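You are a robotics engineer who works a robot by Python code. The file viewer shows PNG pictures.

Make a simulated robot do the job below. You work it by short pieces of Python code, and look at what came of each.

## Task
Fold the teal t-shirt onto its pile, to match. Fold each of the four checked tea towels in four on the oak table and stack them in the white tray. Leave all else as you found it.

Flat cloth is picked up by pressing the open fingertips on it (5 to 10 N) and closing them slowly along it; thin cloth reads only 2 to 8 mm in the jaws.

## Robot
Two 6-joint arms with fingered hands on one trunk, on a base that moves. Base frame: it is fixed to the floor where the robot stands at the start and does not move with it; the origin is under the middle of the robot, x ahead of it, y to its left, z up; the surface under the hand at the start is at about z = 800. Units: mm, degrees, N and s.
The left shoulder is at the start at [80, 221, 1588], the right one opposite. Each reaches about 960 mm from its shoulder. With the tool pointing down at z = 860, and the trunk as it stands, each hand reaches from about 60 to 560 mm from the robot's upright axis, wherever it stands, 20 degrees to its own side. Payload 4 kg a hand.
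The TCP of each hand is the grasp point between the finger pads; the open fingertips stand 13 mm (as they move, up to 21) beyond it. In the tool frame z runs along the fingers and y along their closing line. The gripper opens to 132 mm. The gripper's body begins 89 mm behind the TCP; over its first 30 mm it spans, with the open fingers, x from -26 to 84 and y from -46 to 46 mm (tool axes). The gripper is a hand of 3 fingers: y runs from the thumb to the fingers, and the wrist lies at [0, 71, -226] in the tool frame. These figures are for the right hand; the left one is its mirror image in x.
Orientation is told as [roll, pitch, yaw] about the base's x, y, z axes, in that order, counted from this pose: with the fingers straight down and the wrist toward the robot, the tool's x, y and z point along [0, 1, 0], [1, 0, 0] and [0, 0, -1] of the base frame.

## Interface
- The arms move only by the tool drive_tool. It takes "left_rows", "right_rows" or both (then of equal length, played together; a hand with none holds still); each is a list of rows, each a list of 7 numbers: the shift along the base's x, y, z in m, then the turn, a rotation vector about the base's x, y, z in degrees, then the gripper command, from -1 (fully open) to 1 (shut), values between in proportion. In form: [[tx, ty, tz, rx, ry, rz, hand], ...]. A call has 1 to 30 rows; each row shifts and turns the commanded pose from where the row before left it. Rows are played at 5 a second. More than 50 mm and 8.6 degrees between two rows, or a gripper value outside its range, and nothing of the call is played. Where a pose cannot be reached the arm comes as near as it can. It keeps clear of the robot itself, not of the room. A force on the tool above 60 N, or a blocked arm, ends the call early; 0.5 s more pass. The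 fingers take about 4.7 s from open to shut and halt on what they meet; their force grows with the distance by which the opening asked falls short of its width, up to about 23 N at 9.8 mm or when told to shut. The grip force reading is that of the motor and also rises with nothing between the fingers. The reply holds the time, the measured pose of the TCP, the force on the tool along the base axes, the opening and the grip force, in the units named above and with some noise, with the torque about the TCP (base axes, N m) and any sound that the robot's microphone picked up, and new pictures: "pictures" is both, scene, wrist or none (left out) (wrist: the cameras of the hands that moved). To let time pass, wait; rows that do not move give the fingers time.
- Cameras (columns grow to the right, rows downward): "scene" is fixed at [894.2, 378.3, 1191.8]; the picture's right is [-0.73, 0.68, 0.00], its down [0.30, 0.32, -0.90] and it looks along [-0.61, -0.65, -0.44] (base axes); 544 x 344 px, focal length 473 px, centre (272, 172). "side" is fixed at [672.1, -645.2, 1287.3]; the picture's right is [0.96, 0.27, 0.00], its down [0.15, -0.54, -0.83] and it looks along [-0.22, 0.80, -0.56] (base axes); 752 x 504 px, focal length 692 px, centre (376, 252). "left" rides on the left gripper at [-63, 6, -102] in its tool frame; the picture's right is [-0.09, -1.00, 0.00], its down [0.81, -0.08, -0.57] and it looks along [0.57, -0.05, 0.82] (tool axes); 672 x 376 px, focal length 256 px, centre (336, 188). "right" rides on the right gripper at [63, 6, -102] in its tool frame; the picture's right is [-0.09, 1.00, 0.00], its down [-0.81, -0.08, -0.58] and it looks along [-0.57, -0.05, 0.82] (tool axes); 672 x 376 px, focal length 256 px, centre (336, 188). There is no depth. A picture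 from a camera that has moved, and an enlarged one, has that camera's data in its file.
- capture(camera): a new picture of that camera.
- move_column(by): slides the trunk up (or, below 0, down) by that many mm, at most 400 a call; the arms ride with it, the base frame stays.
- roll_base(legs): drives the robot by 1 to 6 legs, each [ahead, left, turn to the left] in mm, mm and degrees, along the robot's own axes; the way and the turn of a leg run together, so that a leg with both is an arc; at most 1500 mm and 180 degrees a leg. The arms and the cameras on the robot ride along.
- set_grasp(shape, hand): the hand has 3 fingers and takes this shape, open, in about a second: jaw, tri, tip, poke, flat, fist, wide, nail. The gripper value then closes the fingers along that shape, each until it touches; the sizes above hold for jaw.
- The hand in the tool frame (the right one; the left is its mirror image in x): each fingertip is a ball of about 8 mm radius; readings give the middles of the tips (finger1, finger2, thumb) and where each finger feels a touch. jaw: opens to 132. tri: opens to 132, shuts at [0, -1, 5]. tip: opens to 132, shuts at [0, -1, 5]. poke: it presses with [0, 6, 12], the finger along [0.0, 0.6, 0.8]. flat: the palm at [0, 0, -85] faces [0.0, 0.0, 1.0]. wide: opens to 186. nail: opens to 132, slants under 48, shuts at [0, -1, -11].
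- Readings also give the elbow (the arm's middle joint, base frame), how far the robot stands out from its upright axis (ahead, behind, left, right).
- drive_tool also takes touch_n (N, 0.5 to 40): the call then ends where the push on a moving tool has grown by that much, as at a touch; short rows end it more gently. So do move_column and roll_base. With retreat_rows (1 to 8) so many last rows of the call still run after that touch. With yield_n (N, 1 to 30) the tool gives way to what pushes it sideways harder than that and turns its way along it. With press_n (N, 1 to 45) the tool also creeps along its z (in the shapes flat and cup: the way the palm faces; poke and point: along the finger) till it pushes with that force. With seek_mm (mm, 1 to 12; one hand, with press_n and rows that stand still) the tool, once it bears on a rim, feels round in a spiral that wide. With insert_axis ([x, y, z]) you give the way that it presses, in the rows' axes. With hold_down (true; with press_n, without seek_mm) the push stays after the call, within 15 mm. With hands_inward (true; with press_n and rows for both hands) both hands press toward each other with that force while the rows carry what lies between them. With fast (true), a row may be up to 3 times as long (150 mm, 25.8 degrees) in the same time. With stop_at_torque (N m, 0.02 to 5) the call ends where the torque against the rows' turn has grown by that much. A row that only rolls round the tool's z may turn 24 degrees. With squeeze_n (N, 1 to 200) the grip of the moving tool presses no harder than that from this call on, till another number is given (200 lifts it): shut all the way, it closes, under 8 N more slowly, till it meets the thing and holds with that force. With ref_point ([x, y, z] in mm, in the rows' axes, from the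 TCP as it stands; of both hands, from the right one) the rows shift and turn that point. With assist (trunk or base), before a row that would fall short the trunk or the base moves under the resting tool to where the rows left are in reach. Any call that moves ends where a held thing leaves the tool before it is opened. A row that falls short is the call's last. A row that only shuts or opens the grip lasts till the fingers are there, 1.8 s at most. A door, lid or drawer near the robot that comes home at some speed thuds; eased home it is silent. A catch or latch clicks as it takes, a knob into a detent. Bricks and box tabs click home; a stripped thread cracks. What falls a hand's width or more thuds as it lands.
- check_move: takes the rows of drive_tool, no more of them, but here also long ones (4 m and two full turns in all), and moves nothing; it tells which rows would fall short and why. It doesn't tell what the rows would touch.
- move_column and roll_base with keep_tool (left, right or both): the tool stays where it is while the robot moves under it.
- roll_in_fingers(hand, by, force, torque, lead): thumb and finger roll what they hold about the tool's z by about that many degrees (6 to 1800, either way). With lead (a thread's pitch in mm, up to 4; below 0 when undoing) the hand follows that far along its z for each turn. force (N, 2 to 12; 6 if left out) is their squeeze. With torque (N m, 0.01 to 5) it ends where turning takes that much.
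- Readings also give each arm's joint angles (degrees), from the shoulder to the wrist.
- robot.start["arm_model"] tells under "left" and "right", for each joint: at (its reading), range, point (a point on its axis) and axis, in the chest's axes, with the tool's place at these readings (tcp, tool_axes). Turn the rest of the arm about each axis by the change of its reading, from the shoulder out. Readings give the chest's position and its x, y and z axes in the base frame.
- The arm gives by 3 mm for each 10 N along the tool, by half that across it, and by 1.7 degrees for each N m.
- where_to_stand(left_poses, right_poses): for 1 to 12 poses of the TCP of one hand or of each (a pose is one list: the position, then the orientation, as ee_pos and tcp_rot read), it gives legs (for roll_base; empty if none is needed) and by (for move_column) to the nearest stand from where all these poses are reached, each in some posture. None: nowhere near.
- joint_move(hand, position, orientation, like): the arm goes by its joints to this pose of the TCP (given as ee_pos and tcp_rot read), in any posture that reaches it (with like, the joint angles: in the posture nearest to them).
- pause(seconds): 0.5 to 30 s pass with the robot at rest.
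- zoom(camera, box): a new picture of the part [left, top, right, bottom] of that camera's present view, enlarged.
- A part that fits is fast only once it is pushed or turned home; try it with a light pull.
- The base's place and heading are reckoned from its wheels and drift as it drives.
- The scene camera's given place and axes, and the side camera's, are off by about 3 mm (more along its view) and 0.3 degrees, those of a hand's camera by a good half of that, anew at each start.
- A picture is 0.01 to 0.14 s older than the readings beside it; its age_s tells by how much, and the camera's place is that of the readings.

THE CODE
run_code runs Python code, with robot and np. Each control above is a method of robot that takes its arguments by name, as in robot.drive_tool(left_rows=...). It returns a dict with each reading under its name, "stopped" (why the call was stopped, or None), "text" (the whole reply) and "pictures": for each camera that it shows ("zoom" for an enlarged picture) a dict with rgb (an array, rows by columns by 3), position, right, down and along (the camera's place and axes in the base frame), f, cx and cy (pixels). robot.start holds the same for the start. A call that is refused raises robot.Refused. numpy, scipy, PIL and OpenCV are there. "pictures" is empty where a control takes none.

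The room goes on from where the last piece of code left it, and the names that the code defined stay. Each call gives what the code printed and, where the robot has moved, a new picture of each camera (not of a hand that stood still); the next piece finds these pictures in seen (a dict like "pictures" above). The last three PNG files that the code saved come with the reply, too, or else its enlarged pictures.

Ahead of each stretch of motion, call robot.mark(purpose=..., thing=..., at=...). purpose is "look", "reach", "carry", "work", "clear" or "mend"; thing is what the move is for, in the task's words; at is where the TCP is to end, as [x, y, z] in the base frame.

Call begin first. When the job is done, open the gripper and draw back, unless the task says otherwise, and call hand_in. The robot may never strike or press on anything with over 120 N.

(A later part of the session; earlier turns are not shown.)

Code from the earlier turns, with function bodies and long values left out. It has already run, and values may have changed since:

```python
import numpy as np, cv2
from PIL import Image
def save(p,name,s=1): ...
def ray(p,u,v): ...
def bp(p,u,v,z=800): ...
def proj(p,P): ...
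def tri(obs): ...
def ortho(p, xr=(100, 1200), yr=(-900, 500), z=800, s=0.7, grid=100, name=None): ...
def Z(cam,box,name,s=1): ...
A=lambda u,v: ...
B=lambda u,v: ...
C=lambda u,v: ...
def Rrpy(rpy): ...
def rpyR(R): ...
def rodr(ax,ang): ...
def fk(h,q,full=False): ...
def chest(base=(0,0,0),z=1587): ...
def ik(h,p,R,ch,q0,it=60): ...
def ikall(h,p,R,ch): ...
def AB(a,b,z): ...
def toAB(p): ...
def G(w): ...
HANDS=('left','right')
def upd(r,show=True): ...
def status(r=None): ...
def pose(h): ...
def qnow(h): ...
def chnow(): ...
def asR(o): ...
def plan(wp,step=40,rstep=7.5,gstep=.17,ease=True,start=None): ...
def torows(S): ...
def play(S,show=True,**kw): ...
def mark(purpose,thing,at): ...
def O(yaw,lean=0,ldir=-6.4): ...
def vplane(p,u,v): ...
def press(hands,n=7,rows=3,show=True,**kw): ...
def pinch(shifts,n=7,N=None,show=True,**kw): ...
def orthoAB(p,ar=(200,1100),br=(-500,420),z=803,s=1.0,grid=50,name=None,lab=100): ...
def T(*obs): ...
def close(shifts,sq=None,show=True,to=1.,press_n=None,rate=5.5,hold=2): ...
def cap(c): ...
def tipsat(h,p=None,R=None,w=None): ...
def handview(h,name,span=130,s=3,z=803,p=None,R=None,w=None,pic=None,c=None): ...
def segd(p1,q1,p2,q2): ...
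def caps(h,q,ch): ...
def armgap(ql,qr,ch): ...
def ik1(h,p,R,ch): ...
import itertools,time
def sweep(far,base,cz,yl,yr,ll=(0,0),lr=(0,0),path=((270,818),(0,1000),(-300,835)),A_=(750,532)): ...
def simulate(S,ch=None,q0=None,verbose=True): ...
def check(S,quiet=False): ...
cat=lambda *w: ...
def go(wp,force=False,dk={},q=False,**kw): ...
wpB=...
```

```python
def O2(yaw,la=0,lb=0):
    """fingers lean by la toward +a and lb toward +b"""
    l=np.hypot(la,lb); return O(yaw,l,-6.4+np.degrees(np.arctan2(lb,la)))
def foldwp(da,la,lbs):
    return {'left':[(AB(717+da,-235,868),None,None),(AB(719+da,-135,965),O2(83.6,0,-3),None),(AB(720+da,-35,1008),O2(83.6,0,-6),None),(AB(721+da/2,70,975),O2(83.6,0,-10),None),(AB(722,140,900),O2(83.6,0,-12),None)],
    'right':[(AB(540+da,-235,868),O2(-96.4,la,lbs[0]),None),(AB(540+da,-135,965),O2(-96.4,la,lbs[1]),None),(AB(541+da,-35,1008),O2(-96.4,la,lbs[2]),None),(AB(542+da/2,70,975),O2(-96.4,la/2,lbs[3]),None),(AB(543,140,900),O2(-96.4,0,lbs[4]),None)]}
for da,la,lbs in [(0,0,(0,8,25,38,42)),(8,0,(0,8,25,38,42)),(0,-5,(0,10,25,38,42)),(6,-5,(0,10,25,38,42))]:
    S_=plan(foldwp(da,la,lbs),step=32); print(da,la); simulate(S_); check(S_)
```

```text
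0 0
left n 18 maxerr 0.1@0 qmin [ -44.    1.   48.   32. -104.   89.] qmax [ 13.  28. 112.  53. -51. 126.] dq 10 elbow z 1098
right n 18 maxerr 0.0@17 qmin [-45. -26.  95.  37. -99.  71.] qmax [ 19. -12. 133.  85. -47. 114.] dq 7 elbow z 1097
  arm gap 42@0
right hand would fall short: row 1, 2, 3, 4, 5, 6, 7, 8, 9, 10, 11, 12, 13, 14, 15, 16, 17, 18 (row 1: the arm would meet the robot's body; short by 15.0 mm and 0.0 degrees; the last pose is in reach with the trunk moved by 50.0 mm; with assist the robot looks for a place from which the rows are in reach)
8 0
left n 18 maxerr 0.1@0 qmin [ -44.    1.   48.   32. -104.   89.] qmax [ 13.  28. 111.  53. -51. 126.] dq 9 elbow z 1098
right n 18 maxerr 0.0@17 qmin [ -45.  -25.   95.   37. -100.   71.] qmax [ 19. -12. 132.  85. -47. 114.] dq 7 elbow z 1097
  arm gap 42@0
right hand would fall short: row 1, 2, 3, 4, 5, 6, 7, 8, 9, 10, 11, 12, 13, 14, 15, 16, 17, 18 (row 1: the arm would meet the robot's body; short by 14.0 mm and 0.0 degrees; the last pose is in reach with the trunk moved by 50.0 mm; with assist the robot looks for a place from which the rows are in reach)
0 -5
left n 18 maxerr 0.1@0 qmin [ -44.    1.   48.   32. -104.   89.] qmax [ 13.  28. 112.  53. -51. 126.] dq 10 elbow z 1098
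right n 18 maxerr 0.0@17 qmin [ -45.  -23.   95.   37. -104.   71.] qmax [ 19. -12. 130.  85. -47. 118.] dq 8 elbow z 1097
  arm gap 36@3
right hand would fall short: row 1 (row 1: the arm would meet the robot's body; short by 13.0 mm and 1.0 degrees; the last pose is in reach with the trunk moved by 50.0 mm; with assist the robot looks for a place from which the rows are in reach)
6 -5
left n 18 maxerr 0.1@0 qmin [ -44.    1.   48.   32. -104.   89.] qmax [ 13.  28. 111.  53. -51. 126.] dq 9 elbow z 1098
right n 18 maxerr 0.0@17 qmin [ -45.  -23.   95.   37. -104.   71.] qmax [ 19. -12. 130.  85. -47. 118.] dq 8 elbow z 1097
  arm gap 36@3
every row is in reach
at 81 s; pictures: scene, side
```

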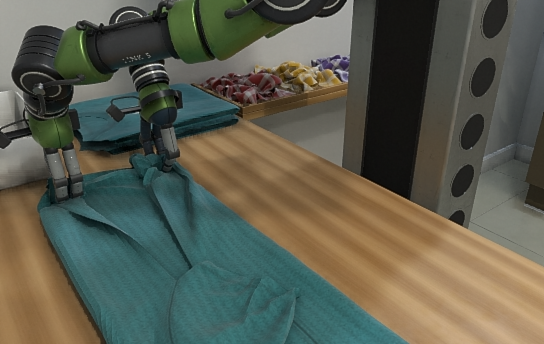

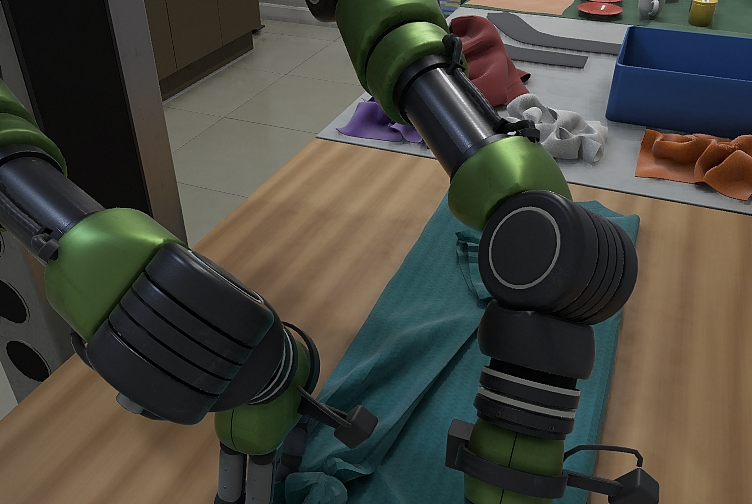

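```python
mark('work','teal t-shirt',AB(720,205,845))
r=go(foldwp(6,-5,(0,10,25,38,42)),step=32,q=True)
orthoAB(cap('side'),z=810,name='o1.png',ar=(400,950),s=1.1)
orthoAB(cap('scene'),z=810,name='o2.png',ar=(400,950),s=1.1)
```

```text
t 85.3 stopped None base [254.4, -66.8, -8.1] chest [252.4, -67.9, 1472.0]
  left [732.7, 61.8, 896.2] [0.1, 11.8, 83.5] F [-0.2, -0.5, 0.3] w 18.0 gf 12.8 q [  14.    1.   97.   52. -104.   88.]
  right [554.7, 80.2, 897.0] [-0.2, 42.0, -96.4] F [0.6, 0.4, 1.3] w 11.5 gf 13.0 q [-45. -12.  95.  86. -46.  88.]
    left joints allow a turn about the tool's z of [20.0, -80.0]
    right joints allow a turn about the tool's z of [30.0, -300.0]
at 85 s; pictures: scene, right, left, side, o1.png, o2.png
```

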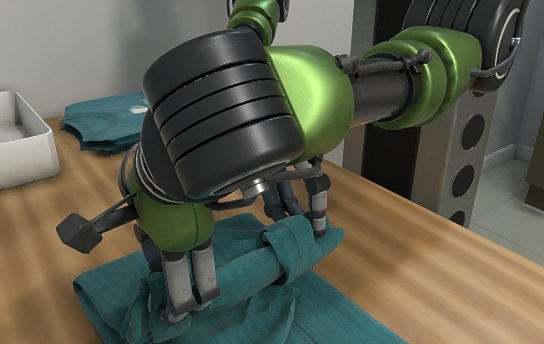

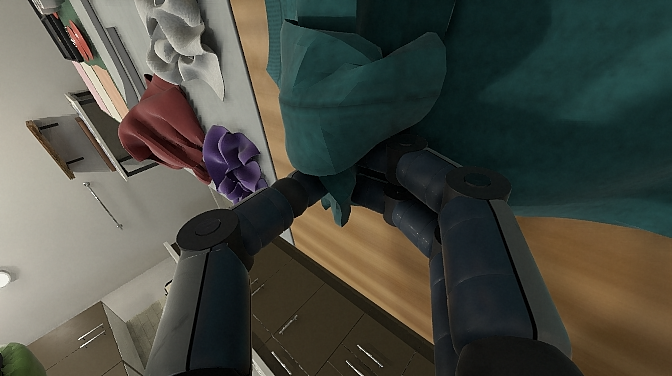

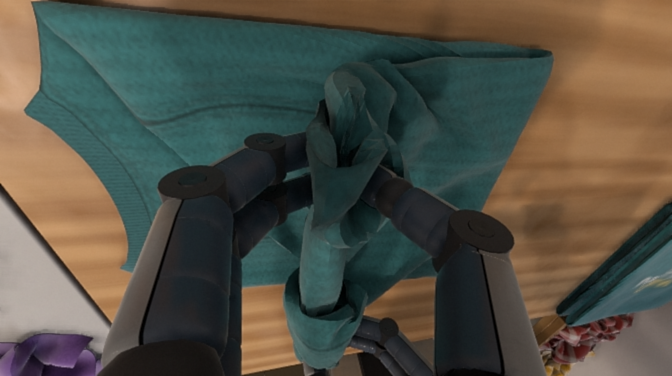

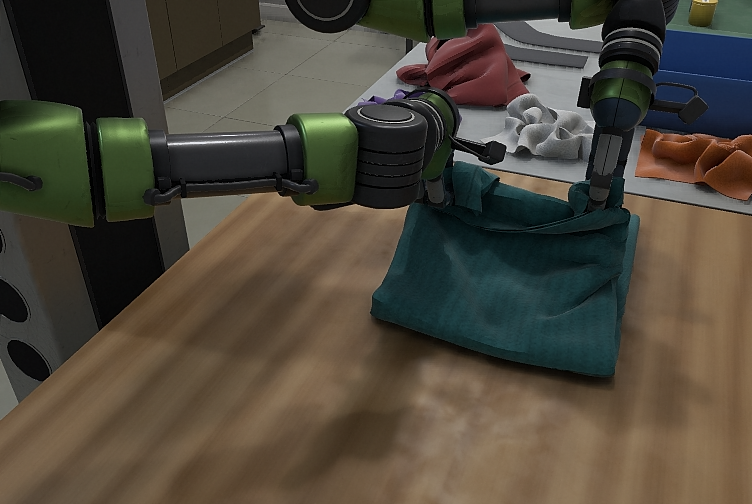

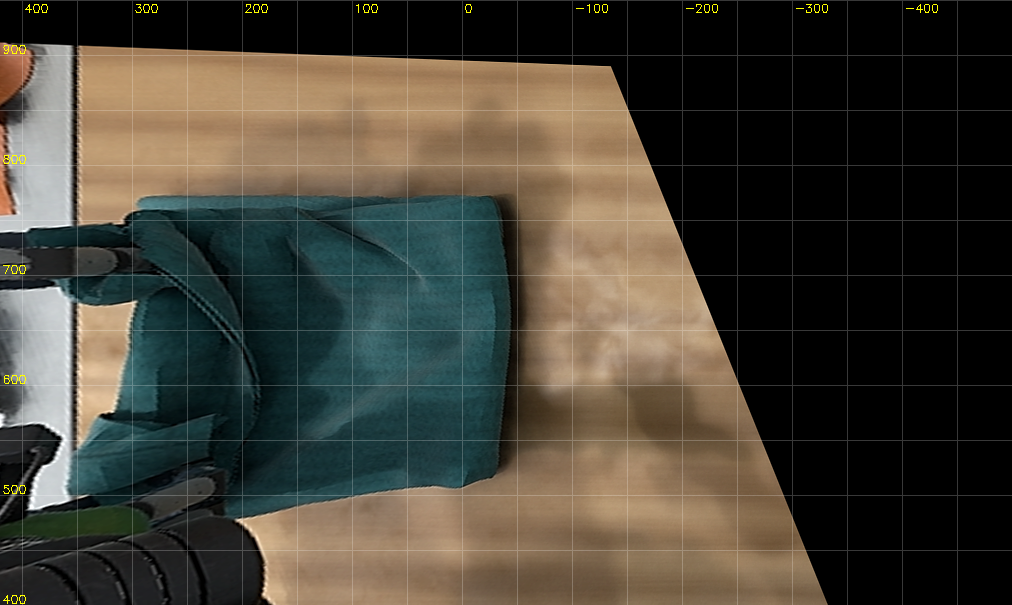

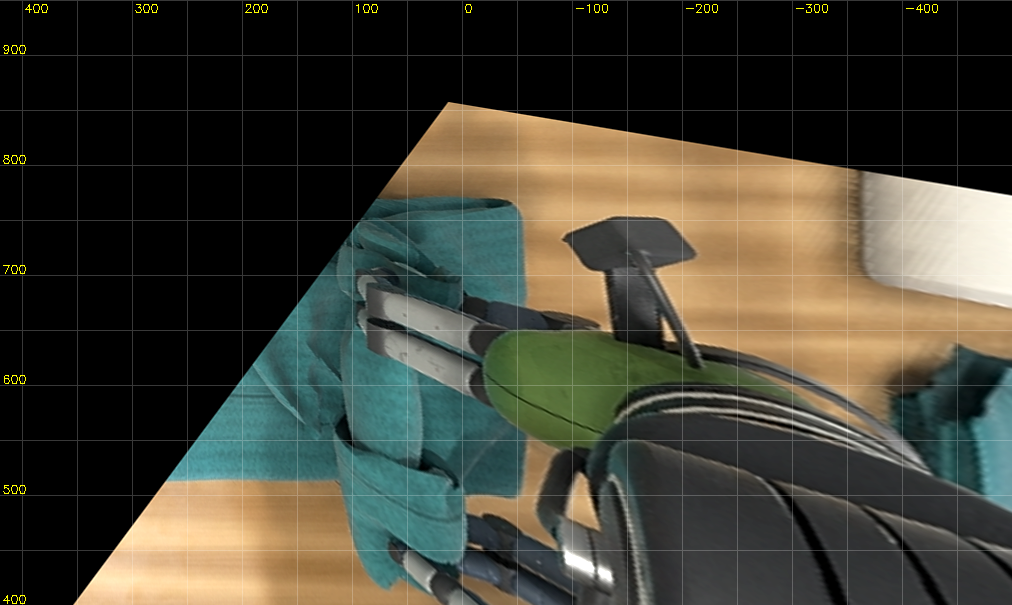

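```python
wp={'left':[(AB(724,160,868),O2(83.6,0,-8),None),(AB(726,168,848),O2(83.6,0,-4),None),(AB(726,182,846),O2(83.6,0,0),G(55)),(AB(726,300,843),O2(83.6,0,0),None),(AB(726,300,900),O2(83.6,0,-8),None)],
    'right':[(AB(545,160,870),O2(-96.4,0,42),None),(AB(548,168,854),O2(-96.4,0,42),None),(AB(549,178,866),O2(-96.4,0,42),G(55)),(AB(552,290,864),O2(-96.4,0,44),None),(AB(552,280,915),O2(-96.4,0,44),None)]}
mark('work','teal t-shirt',AB(726,300,843))
r=go(wp,step=24,gstep=.085)
orthoAB(cap('side'),z=815,name='o1.png',ar=(400,950),s=1.1)
```

```text
left n 21 maxerr 6.9@21 qmin [  12.    1.   83.   37. -115.   69.] qmax [ 31.   9.  96.  52. -98.  88.] dq 5 elbow z 1098
right n 21 maxerr 0.0@16 qmin [-59. -12.  66.  86. -47.  70.] qmax [-45.   8.  95. 103. -33.  88.] dq 9 elbow z 1096
  arm gap 47@21
NOT PLAYED
left hand would fall short: row 21 (row 21: joint 5 at its end (1 is at the shoulder); short by 12.0 mm and 1.0 degrees; the last pose is in reach with the trunk moved by 50.0 mm; with assist the robot looks for a place from which the rows are in reach)
at 85 s; pictures: scene, side, o1.png
```

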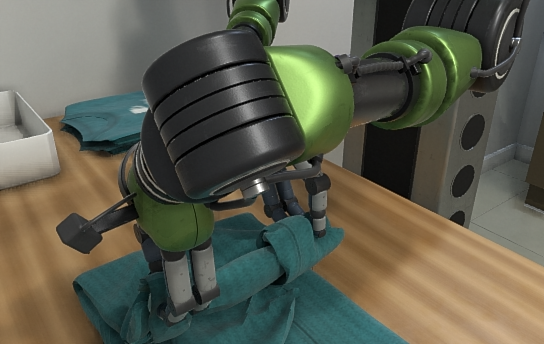

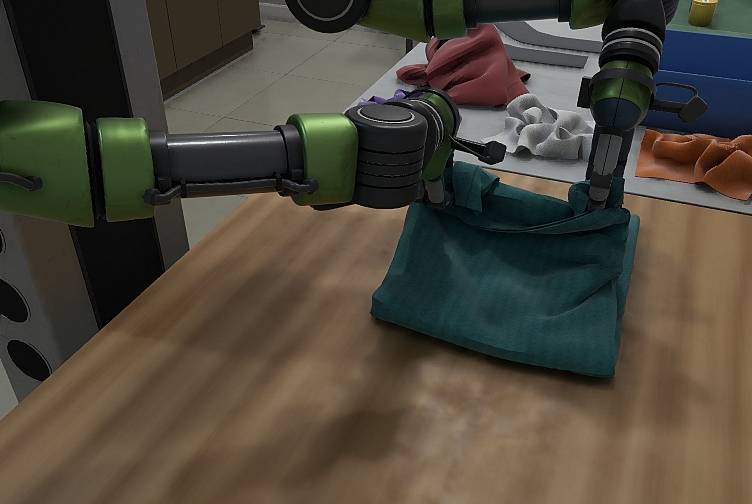

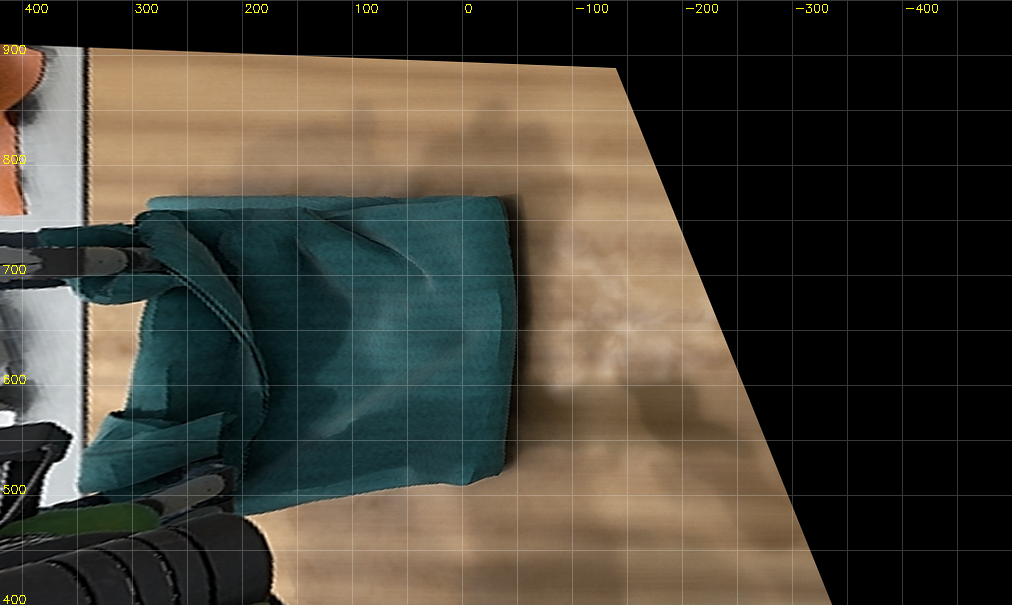

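```python
wp['left'][-1]=(AB(740,295,900),O2(83.6,10,-3),None)
mark('work','teal t-shirt',AB(726,300,843))
r=go(wp,step=24,gstep=.085)
if r: orthoAB(cap('side'),z=815,name='o1.png',ar=(400,950),s=1.1)
```

```text
left n 21 maxerr 0.0@0 qmin [  12.    1.   83.   37. -109.   68.] qmax [ 31.   8.  96.  52. -98.  88.] dq 6 elbow z 1098
right n 21 maxerr 0.0@16 qmin [-59. -12.  66.  86. -47.  70.] qmax [-45.   8.  95. 103. -33.  88.] dq 9 elbow z 1096
  arm gap 44@21
t 90.7 stopped None base [254.4, -66.8, -8.1] chest [252.8, -66.9, 1472.0]
  left [768.4, 210.9, 899.7] [-9.9, 3.1, 83.2] F [-0.2, -0.3, 0.2] w 54.7 gf 0.2 q [  31.    4.   95.   44. -110.   69.]
  right [579.7, 216.1, 915.4] [0.1, 43.9, -96.2] F [-0.1, 0.5, 0.8] w 54.7 gf 0.0 q [-58.   4.  80.  87. -33.  89.]
    left joints allow a turn about the tool's z of [10.0, -100.0]
    right joints allow a turn about the tool's z of [20.0, -90.0]
at 91 s; pictures: scene, right, left, side, o1.png
```

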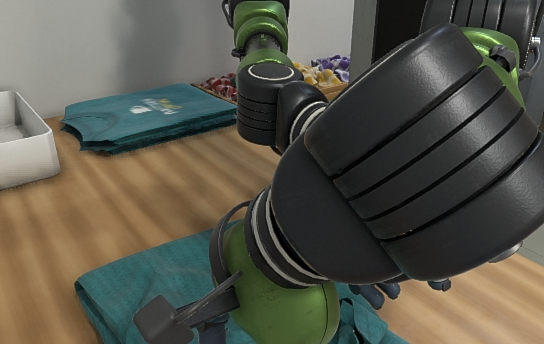

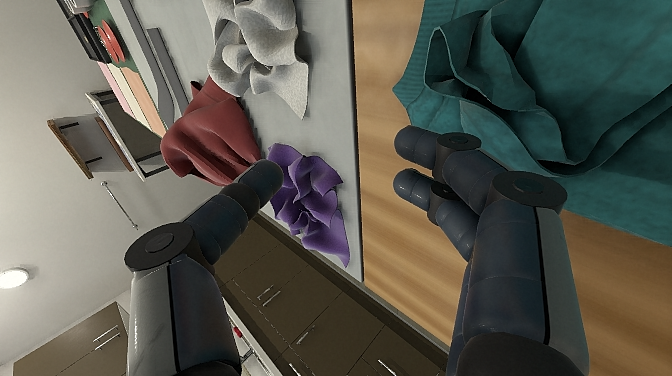

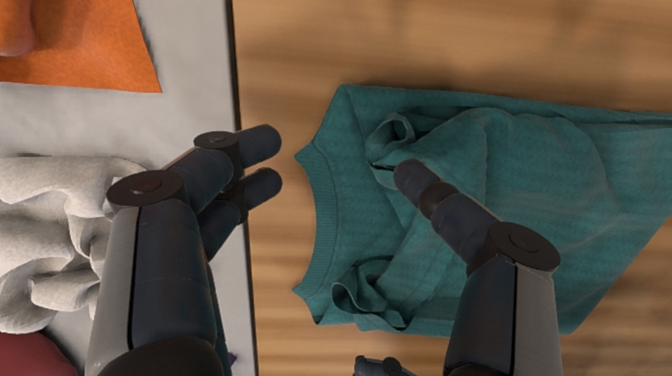

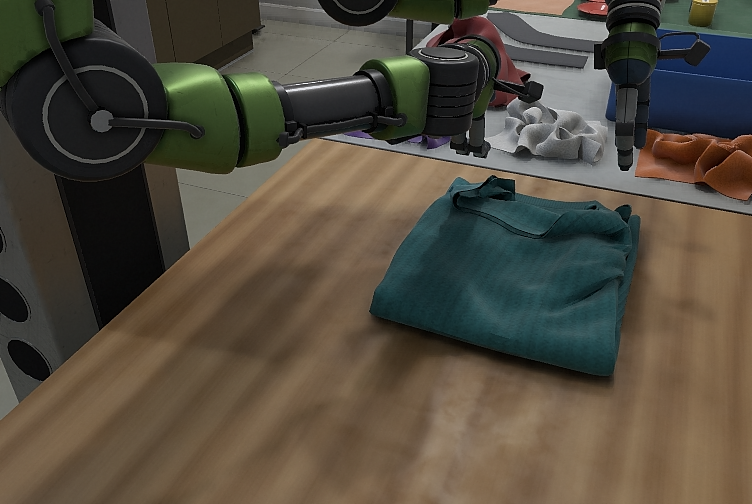

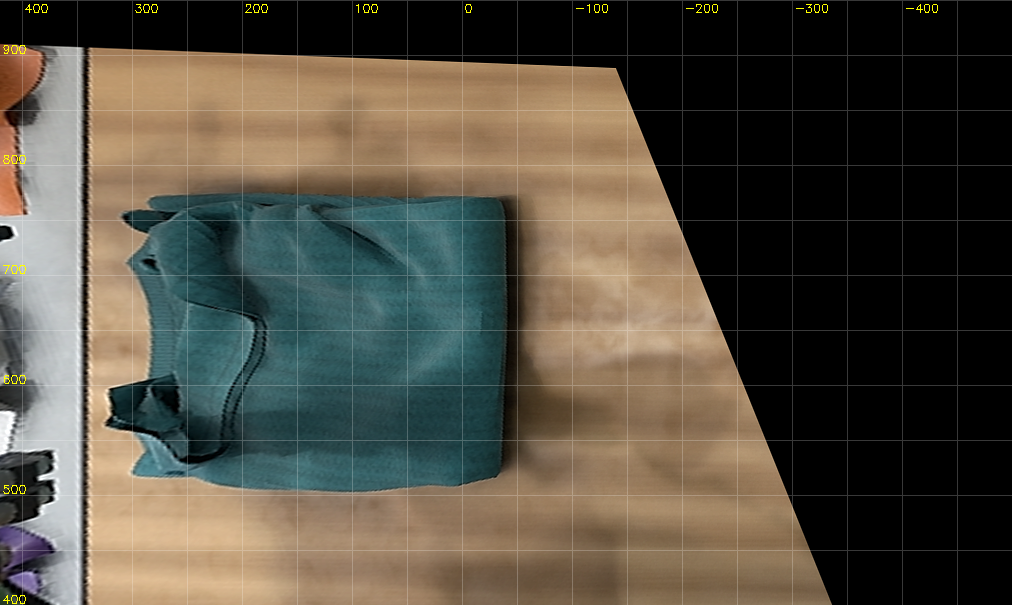

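```python
b=Z('side',[430,160,660,314],'z2.png',1.3); l=Z('left',[280,70,680,350],'z1.png',1.5); rr=Z('right',[380,0,672,250],'z3.png',1.5)
```

```text
Traceback (most recent call last):
  File "code50", line 2, in <module>
    b=Z('side',[430,160,660,314],'z2.png',1.3); l=Z('left',[280,70,680,350],'z1.png',1.5); rr=Z('right',[380,0,672,250],'z3.png',1.5)
                                                  ~^^^^^^^^^^^^^^^^^^^^^^^^^^^^^^^^^^^^^^
  File "code3", line 4, in Z
    p=robot.zoom(camera=cam,box=box)['pictures']['zoom']; save(p,name,s); return p
      ~~~~~~~~~~^^^^^^^^^^^^^^^^^^^^
Refused: 680 is not a number from 0 to 672
at 91 s; pictures: z2.png
```

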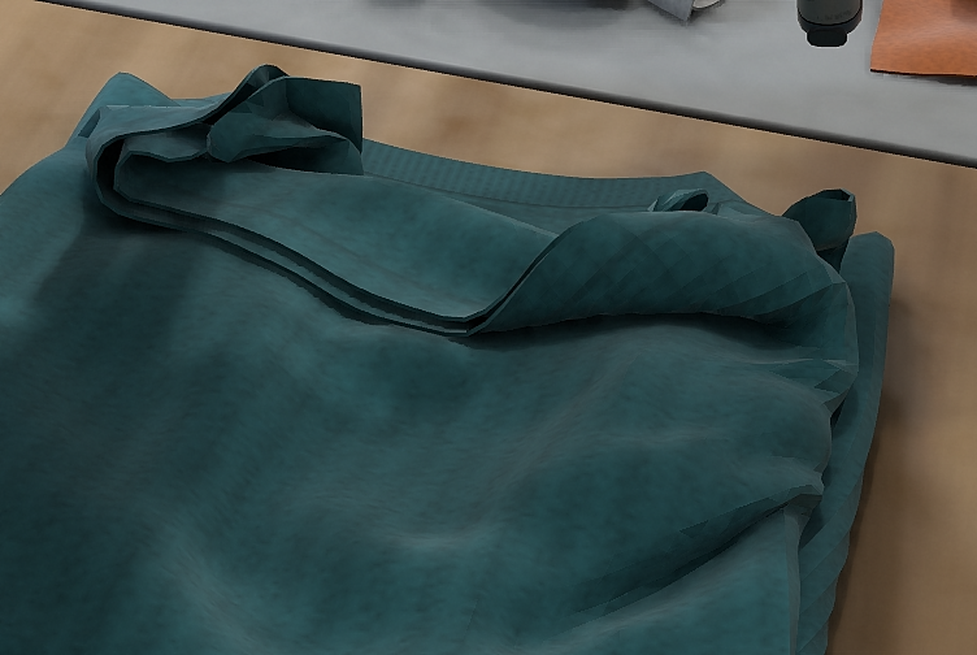

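```python
l=Z('left',[280,70,600,350],'z1.png',1.5); rr=Z('right',[380,0,672,200],'z3.png',1.5)
```

```text
at 91 s; pictures: z1.png, z3.png
```

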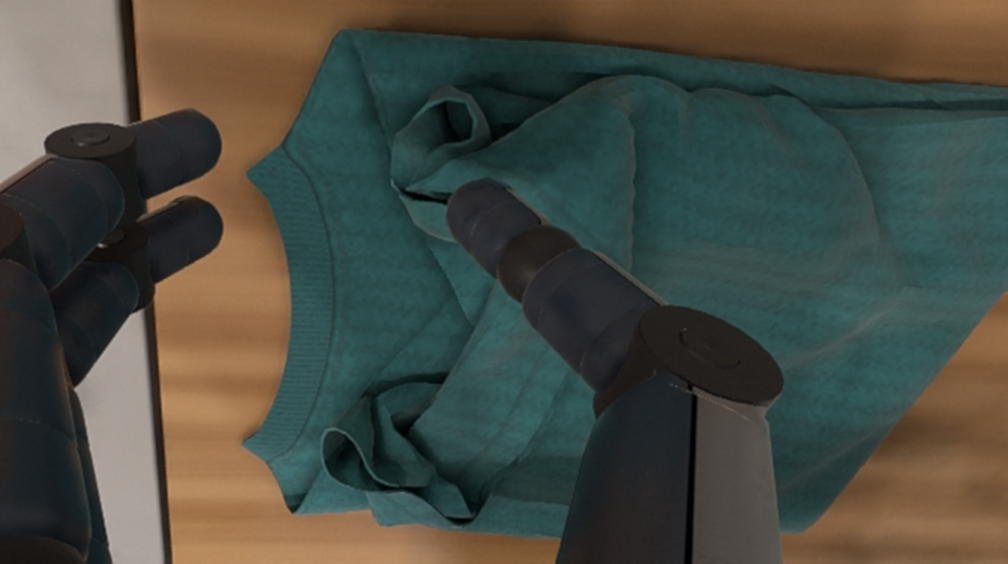

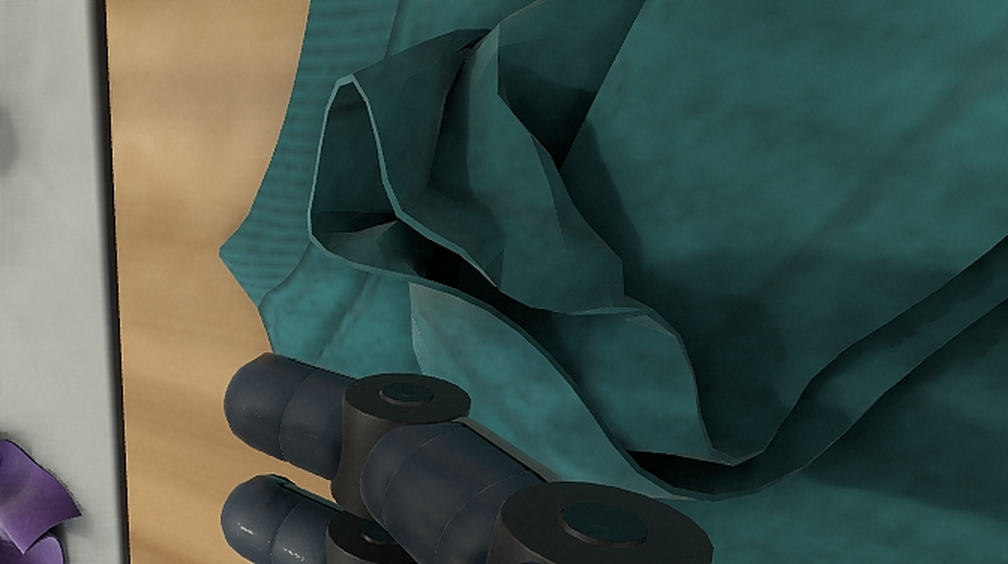

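```python
print('edge bend',T((b,116/1.3,175/1.3),(rr,735/1.5,463/1.5)),'top',T((b,360/1.3,87/1.3),(rr,347/1.5,78/1.5),(l,330/1.5,430/1.5)))
print('edge',T((b,205/1.3,232/1.3),(rr,900/1.5,330/1.5)))
print('collar',T((b,708/1.3,173/1.3),(l,247/1.5,174/1.5)),T((l,243/1.5,442/1.5),(rr,220/1.5,252/1.5)))
wp={'right':[(AB(585,190,925),O2(-96.4,0,42),None),(AB(606,130,880),O2(-96.4,0,40),None),(AB(608,150,867),O2(-96.4,0,40),None),(AB(600,250,864),O2(-96.4,0,42),None),(AB(592,315,858),O2(-96.4,0,44),None),(AB(585,300,915),O2(-96.4,0,44),None)],
    'left':[(AB(770,300,905),O2(83.6,12,-5),None),(AB(790,300,910),O2(83.6,12,-5),None),(None,None,None),(None,None,None),(None,None,None),(None,None,None)]}
S_=plan(wp,step=26); simulate(S_); check(S_)
S_=plan({'right':wp['right']},step=26); simulate(S_); check(S_)
```

```text
edge bend (array([544.4, 199.9, 834.7]), [(-2.2, -1.4), (2.2, -4.2)]) top (array([602. , 279. , 834.4]), [(-3.4, 4.7), (-8.4, -6.4), (1.6, 1.7)])
edge (array([571.5, 190.1, 827.9]), [(-12.5, -5.7), (13.3, -26.1)])
collar (array([713.4, 322.4, 804.6]), [(3.3, 2.0), (-0.5, 2.4)]) (array([556.3, 323.5, 799.6]), [(-1.6, 1.8), (3.8, -2.5)])
right n 18 maxerr 0.1@14 qmin [-58.  -5.  53.  81. -54.  65.] qmax [-37.  17.  92. 107. -34.  95.] dq 11 elbow z 1096
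left n 18 maxerr 0.1@6 qmin [  29.    5.   87.   44. -109.   68.] qmax [  30.   11.   95.   47. -107.   69.] dq 1 elbow z 1101
  arm gap 44@0
every row is in reach
right n 18 maxerr 0.1@14 qmin [-58.  -5.  53.  81. -54.  65.] qmax [-37.  17.  92. 107. -34.  95.] dq 11 elbow z 1096
  arm gap 24@15
every row is in reach
at 91 s; pictures: scene, side
```

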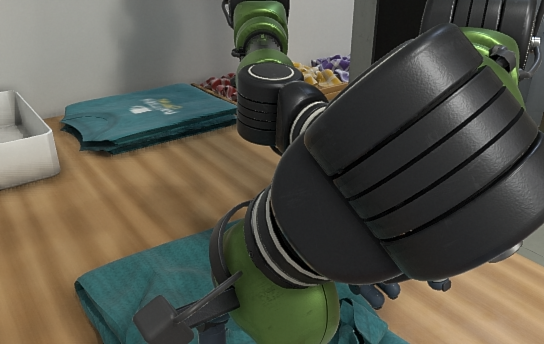

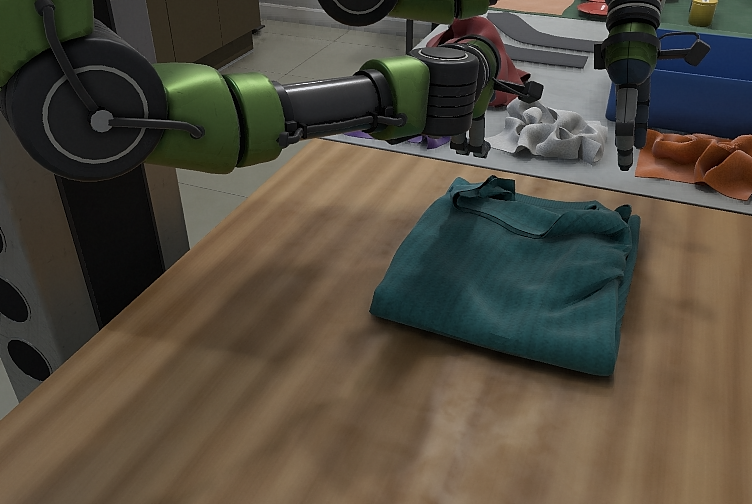

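```python
wp={'right':[(AB(585,200,915),O2(-96.4,0,42),None),(AB(608,150,874),O2(-96.4,0,40),None),(AB(609,172,857),O2(-96.4,0,40),None),(AB(602,255,854),O2(-96.4,0,42),None),(AB(592,320,850),O2(-96.4,0,44),None),(AB(580,300,910),O2(-96.4,0,44),None)]}
mark('work','teal t-shirt',AB(592,320,850))
r=go(wp,step=26)
if r: b=Z('side',[350,150,670,390],'z2.png',1.3)
```

```text
right n 17 maxerr 0.1@13 qmin [-58.  -3.  49.  83. -52.  61.] qmax [-39.  19.  88. 111. -34.  93.] dq 12 elbow z 1096
  arm gap 25@14
t 94.7 stopped None base [254.4, -66.8, -8.1] chest [253.0, -66.7, 1472.0]
  left [768.5, 211.1, 899.6] [-9.9, 3.1, 83.2] F [-0.3, -0.6, 0.3] w 54.7 gf 0.0 q [  31.    4.   95.   44. -110.   69.]
  right [610.2, 232.8, 909.7] [0.0, 44.3, -96.5] F [-0.1, 0.8, 1.1] w 54.9 gf 0.2 q [-56.   9.  72.  92. -35.  84.]
    right joints allow a turn about the tool's z of [30.0, -100.0]
at 95 s; pictures: scene, right, side, z2.png
```

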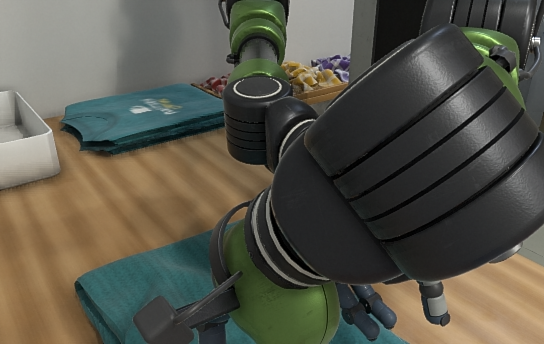

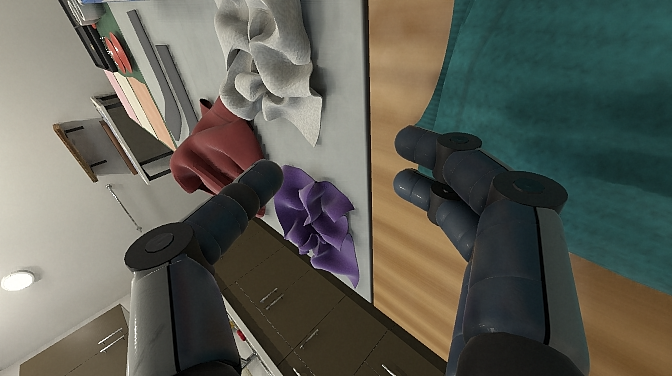

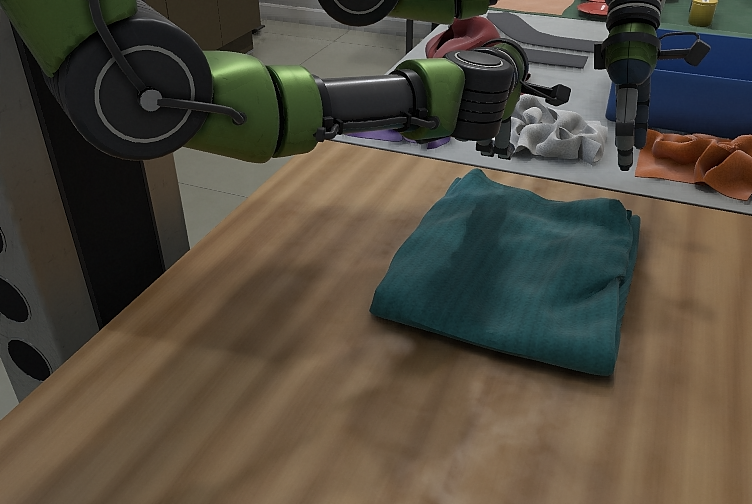

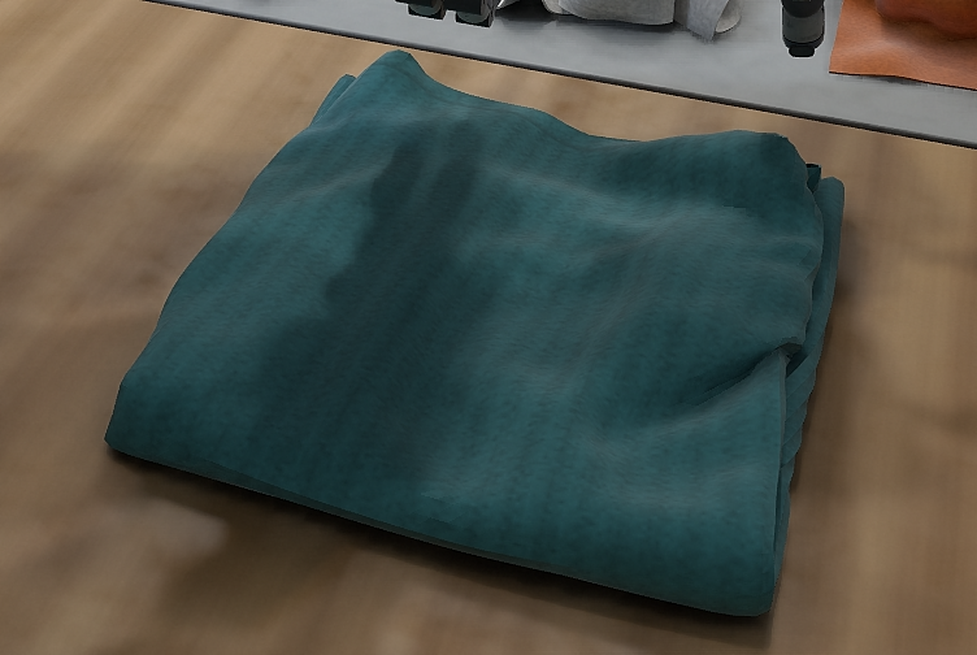

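```python
def colgap(h,q,ch):
    # rough clearance of upper arm/elbow/forearm to column and trunk, in the chest frame
    p,R,pts,axs=fk(h,q,True); g=[]
    for P,r in [(pts[2],65),((pts[1]+pts[2])/2,55),((pts[2]+pts[4])/2,46),(pts[4],62)]:
        dx=max(P[0]+64,-290-P[0],0);dy=max(abs(P[1])-115,0); g.append(np.hypot(dx,dy)-r)
    return min(g)
print('calib',colgap('right',[19,-23,108,37,-99,70],None),colgap('right',[22,-26,118,37,-99,70],None),colgap('right',[25,-22,116,37,-109,71],None),colgap('right',[24,-29,128,25,-99,70],None))
LAY=[(640,1185,55),(560,1120,52),(430,990,45),(330,890,38),(298,862,33)]
def laywp(i):
    a_,z_,l=LAY[i]; bm=-555+(a_-270)*0.04
    return {'left':(AB(a_-4,bm+97,z_),O2(-4,l,0)),'right':(AB(a_+4,bm-97,z_),O2(-4,l,-8))}
out=[]
for base in itertools.product((0,60,120,180),(-130,-190,-250),(-20,-35,-50)):
    for cz in (1587,1520):
        ch=chest(base,cz); q={'left':[-30,0,90,30,-80,60],'right':[0,10,80,-20,-80,-30]}; ok=True; G_=[];C=[];M=[]
        for i in range(len(LAY)):
            for h in HANDS:
                q[h],e=ik(h,*laywp(i)[h],ch,q[h]); ok&=e<1
                C.append(colgap(h,q[h],ch)); M.append(min(q[h][4]+115,147-q[h][2],q[h][2]-15,-10-q[h][4]))
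            if not ok: break
            G_.append(armgap(q['left'],q['right'],ch))
        if ok: out.append((round(min(G_)),round(min(C)),round(min(M)),base,cz))
for o in sorted(out,key=lambda x:-min(x[0],x[1]-40,x[2]*4))[:25]: print(o)
```

```text
calib 12.530024467830671 -5.026352201715888 10.947911972700254 -19.847964805911722
(3, 136, 8, (0, -130, -50), 1587)
(3, 108, 9, (0, -190, -35), 1587)
(3, 121, 5, (0, -190, -50), 1587)
(3, 81, 6, (0, -250, -35), 1587)
(3, 103, 4, (0, -250, -50), 1587)
(3, 118, 3, (60, -190, -50), 1587)
(3, 44, 4, (60, -250, -35), 1587)
(3, 93, 1, (60, -250, -50), 1587)
(1, 137, 14, (0, -130, -35), 1587)
(3, 93, 0, (0, -190, -35), 1520)
(0, 131, 5, (60, -130, -50), 1587)
(0, 72, 6, (60, -190, -35), 1587)
(-1, 63, 15, (0, -190, -20), 1587)
(-2, 90, 0, (120, -190, -50), 1587)
(-6, 131, 5, (0, -130, -35), 1520)
(-9, 45, 6, (0, -190, -20), 1520)
(3, 27, 11, (0, -250, -20), 1587)
(-13, 117, 10, (60, -130, -35), 1587)
(-15, 126, 3, (120, -130, -50), 1587)
(-18, 39, 3, (120, -190, -35), 1587)
(-19, 31, 11, (60, -190, -20), 1587)
(-24, 100, 1, (60, -130, -35), 1520)
(-25, 93, 8, (0, -130, -20), 1520)
(3, 11, 2, (0, -250, -20), 1520)
(-30, 89, 7, (120, -130, -35), 1587)
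at 95 s; pictures: none, as the robot has not moved
```

```python
wp={'left':[(AB(790,250,915),O2(40,26,5),G(56)),(AB(800,170,915),O2(-10,32,0),None),(AB(780,70,900),O2(-60,18,0),None),(AB(744,-16,868),O2(-96.4,0,4),None)],
    'right':[(AB(565,190,915),O2(-96.4,0,40),G(56)),(AB(550,90,905),O2(-96.4,0,30),None),(AB(542,15,885),O2(-96.4,0,16),None),(AB(538,-16,868),O2(-96.4,0,6),None)]}
S_=plan(wp,step=35); simulate(S_); check(S_)
wp2={'left':[(AB(744,-16,818),None,None)],'right':[(AB(538,-16,818),None,None)]}
S_=plan(cat(wp,wp2),step=35); simulate(S_); check(S_)
```

```text
left n 27 maxerr 6.6@22 qmin [ -33.    3.   72.  -38. -115.  -63.] qmax [  30.   18.  101.   44. -109.   69.] dq 6 elbow z 1100
right n 27 maxerr 0.2@17 qmin [-56. -19.  72.  39. -67.  84.] qmax [-36.  10. 112.  92. -35. 119.] dq 4 elbow z 1096
  arm gap 19@27
left hand would fall short: row 18, 20, 22 (row 18: joint 5 at its end (1 is at the shoulder); short by 15.0 mm and 7.0 degrees; no clear posture reaches the last pose from here; it does with the base -141.0 mm ahead and -141.0 to the left and the trunk moved by -150.0; it does with the tool turned by [-19.0, 23.0, 1.0] degrees about the base axes; with assist the robot looks for a place from which the rows are in reach)
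left n 28 maxerr 9.4@23 qmin [ -33.    3.   61.  -38. -115.  -63.] qmax [  30.   19.  101.   44. -106.   69.] dq 6 elbow z 1099
right n 28 maxerr 0.2@14 qmin [-56. -19.  72.  39. -67.  84.] qmax [-36.  10. 113.  92. -35. 119.] dq 5 elbow z 1096
  arm gap 19@26
left hand would fall short: row 17, 19, 21, 22, 23 (row 17: joint 5 at its end (1 is at the shoulder); short by 8.0 mm and 4.0 degrees; no clear posture reaches the last pose from here; it does with the base -141.0 mm ahead and -141.0 to the left and the trunk moved by -150.0; with assist the robot looks for a place from which the rows are in reach)
at 95 s; pictures: scene, side
```

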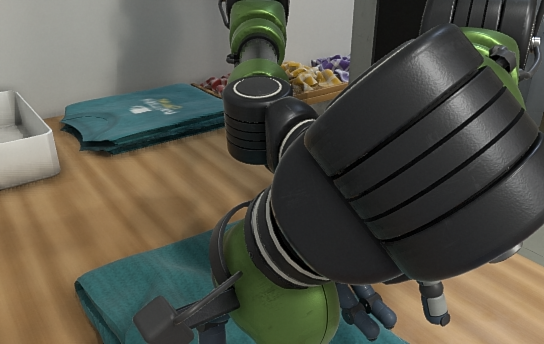

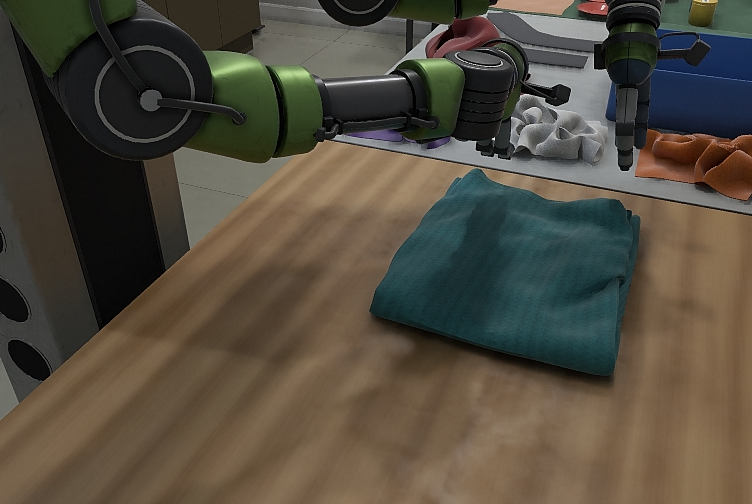

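```python
wp={'left':[(AB(790,250,915),O2(40,28,8),G(56)),(AB(800,170,910),O2(-10,38,-3),None),(AB(785,70,895),O2(-62,28,-8),None),(AB(760,10,875),O2(-92,10,-2),None),(AB(745,-16,865),O2(-100,0,2),None)],
    'right':[(AB(565,200,915),O2(-96.4,0,40),G(56)),(AB(550,110,905),O2(-96.4,0,32),None),(AB(542,30,890),O2(-96.4,0,20),None),(AB(538,-5,875),O2(-98,0,11),None),(AB(537,-16,865),O2(-100,0,6),None)]}
wp2={'left':[(AB(745,-16,818),None,None)],'right':[(AB(537,-16,818),None,None)]}
S_=plan(cat(wp,wp2),step=35); simulate(S_); okk=check(S_)
if okk:
    mark('reach','teal t-shirt',AB(745,-16,818)); r=go(wp,step=35,q=True)
    if r: Image.fromarray(np.hstack([handview('left',None,span=130,s=2.4,z=815),handview('right',None,span=130,s=2.4,z=815)])).save('o2.png')
```

```text
left n 29 maxerr 0.0@0 qmin [ -33.   -1.   64.  -38. -111.  -66.] qmax [  30.   18.  103.   44. -104.   69.] dq 6 elbow z 1097
right n 29 maxerr 0.2@16 qmin [-56. -20.  72.  38. -65.  84.] qmax [-36.  10. 112.  92. -35. 122.] dq 5 elbow z 1096
  arm gap 26@27
every row is in reach
t 101.6 stopped None base [254.4, -66.8, -8.1] chest [252.3, -69.1, 1472.0]
  left [739.1, -99.8, 864.8] [-0.3, 2.1, -100.1] F [0.2, -0.2, 0.5] w 55.1 gf 0.1 q [ -33.   16.   75.  -38. -111.  -67.]
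  right [531.6, -75.6, 865.4] [-0.5, 6.1, -100.1] F [0.2, 0.2, 0.5] w 54.9 gf 0.2 q [-39. -20. 112.  38. -64. 123.]
    left joints allow a turn about the tool's z of [100.0, -10.0]
    right joints allow a turn about the tool's z of [30.0, -40.0]
at 102 s; pictures: scene, right, left, side, o2.png
```

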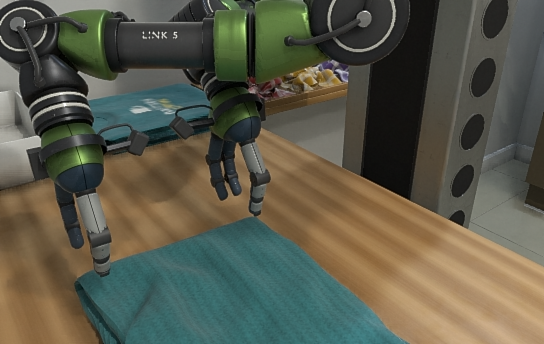

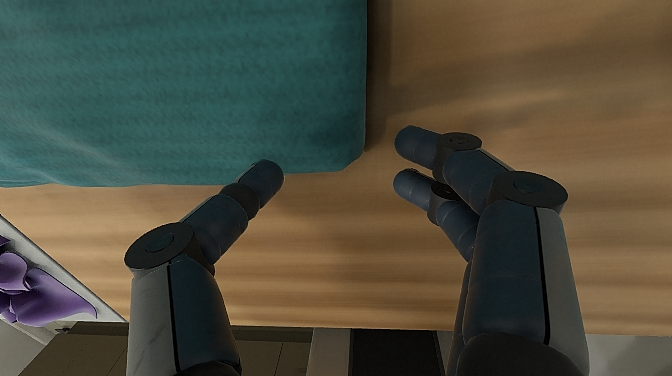

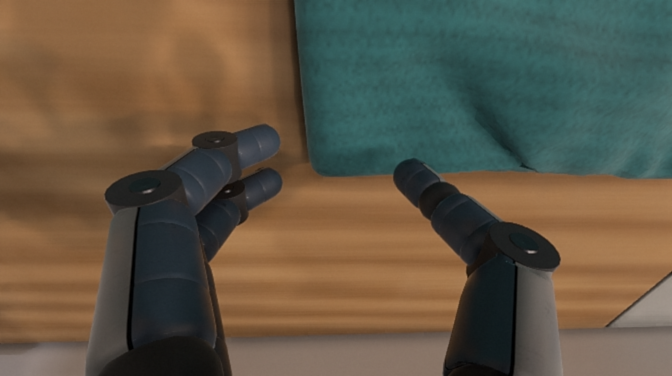

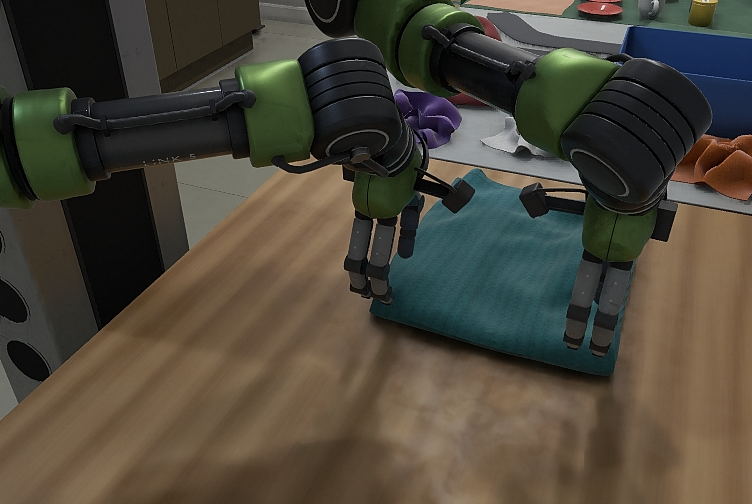

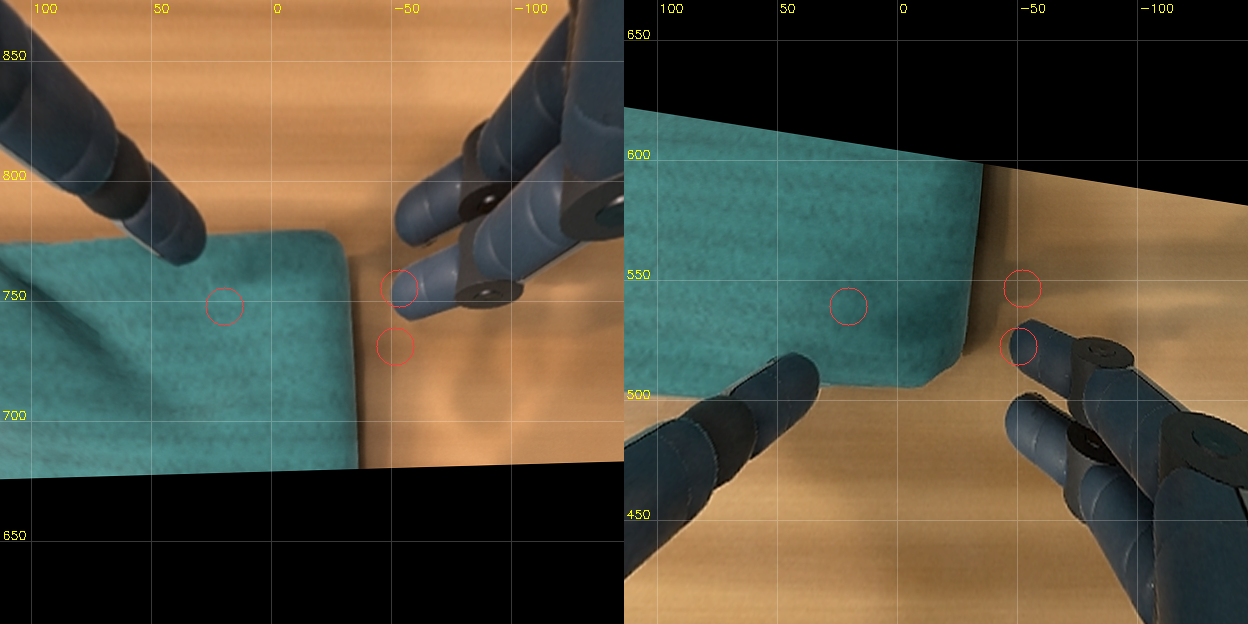

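```python
go({'left':[(AB(746,-8,824),O2(-98,0,5),None)],'right':[(AB(538,-8,824),O2(-98,0,5),None)]},step=20,dk=dict(show=False),q=True)
press(HANDS,7,rows=4)
mark('work','teal t-shirt',AB(746,14,816))
r=close({'left':AB(0,20,0),'right':AB(0,20,0)},sq=14,press_n=7)
c=Z('scene',[50,170,300,328],'z3.png',1.8); b=Z('side',[340,230,650,400],'z2.png',1.3)
```

```text
t 104.1 stopped None base [254.4, -66.8, -8.1] chest [252.0, -69.4, 1472.1]
  left [740.0, -90.8, 819.4] [-0.1, 5.0, -98.1] F [0.6, -0.5, 2.3] w 54.7 gf 0.1 q [ -33.   18.   63.  -38. -106.  -60.]
  right [533.8, -67.4, 819.0] [0.1, 5.2, -98.2] F [-0.4, -0.8, 3.9] w 55.1 gf 0.1 q [-41. -17. 103.  39. -59. 118.]
    left_mean force [0.35, -0.59, 1.29]
    right_mean force [-0.25, -0.3, 1.86]
    left joints allow a turn about the tool's z of [110.0, -20.0]
    right joints allow a turn about the tool's z of [30.0, -40.0]
t 107.1 stopped None base [254.4, -66.9, -8.1] chest [251.2, -69.9, 1472.0]
  left [742.3, -72.3, 816.8] [-0.1, 4.9, -98.1] F [-1.2, -3.1, 7.0] w 18.5 gf 14.0 q [ -31.   16.   65.  -39. -105.  -61.]
  right [536.6, -47.5, 819.0] [0.2, 5.1, -98.3] F [0.4, -2.4, 7.1] w 17.3 gf 14.0 q [-44. -15. 101.  37. -57. 122.]
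    left_mean force [-1.06, -3.0, 7.3]
    right_mean force [0.21, -2.79, 7.87]
    left joints allow a turn about the tool's z of [100.0, -30.0]
    right joints allow a turn about the tool's z of [30.0, -30.0]
  tips left [[-12.4, 14.5, 2.5], [12.2, 13.0, 4.6], [-0.2, -10.5, 1.2]]
  tips right [[12.4, 14.5, 3.9], [-12.2, 14.1, 4.3], [-0.2, -10.3, 0.8]]
at 107 s; pictures: scene, right, left, side, z3.png, z2.png
```

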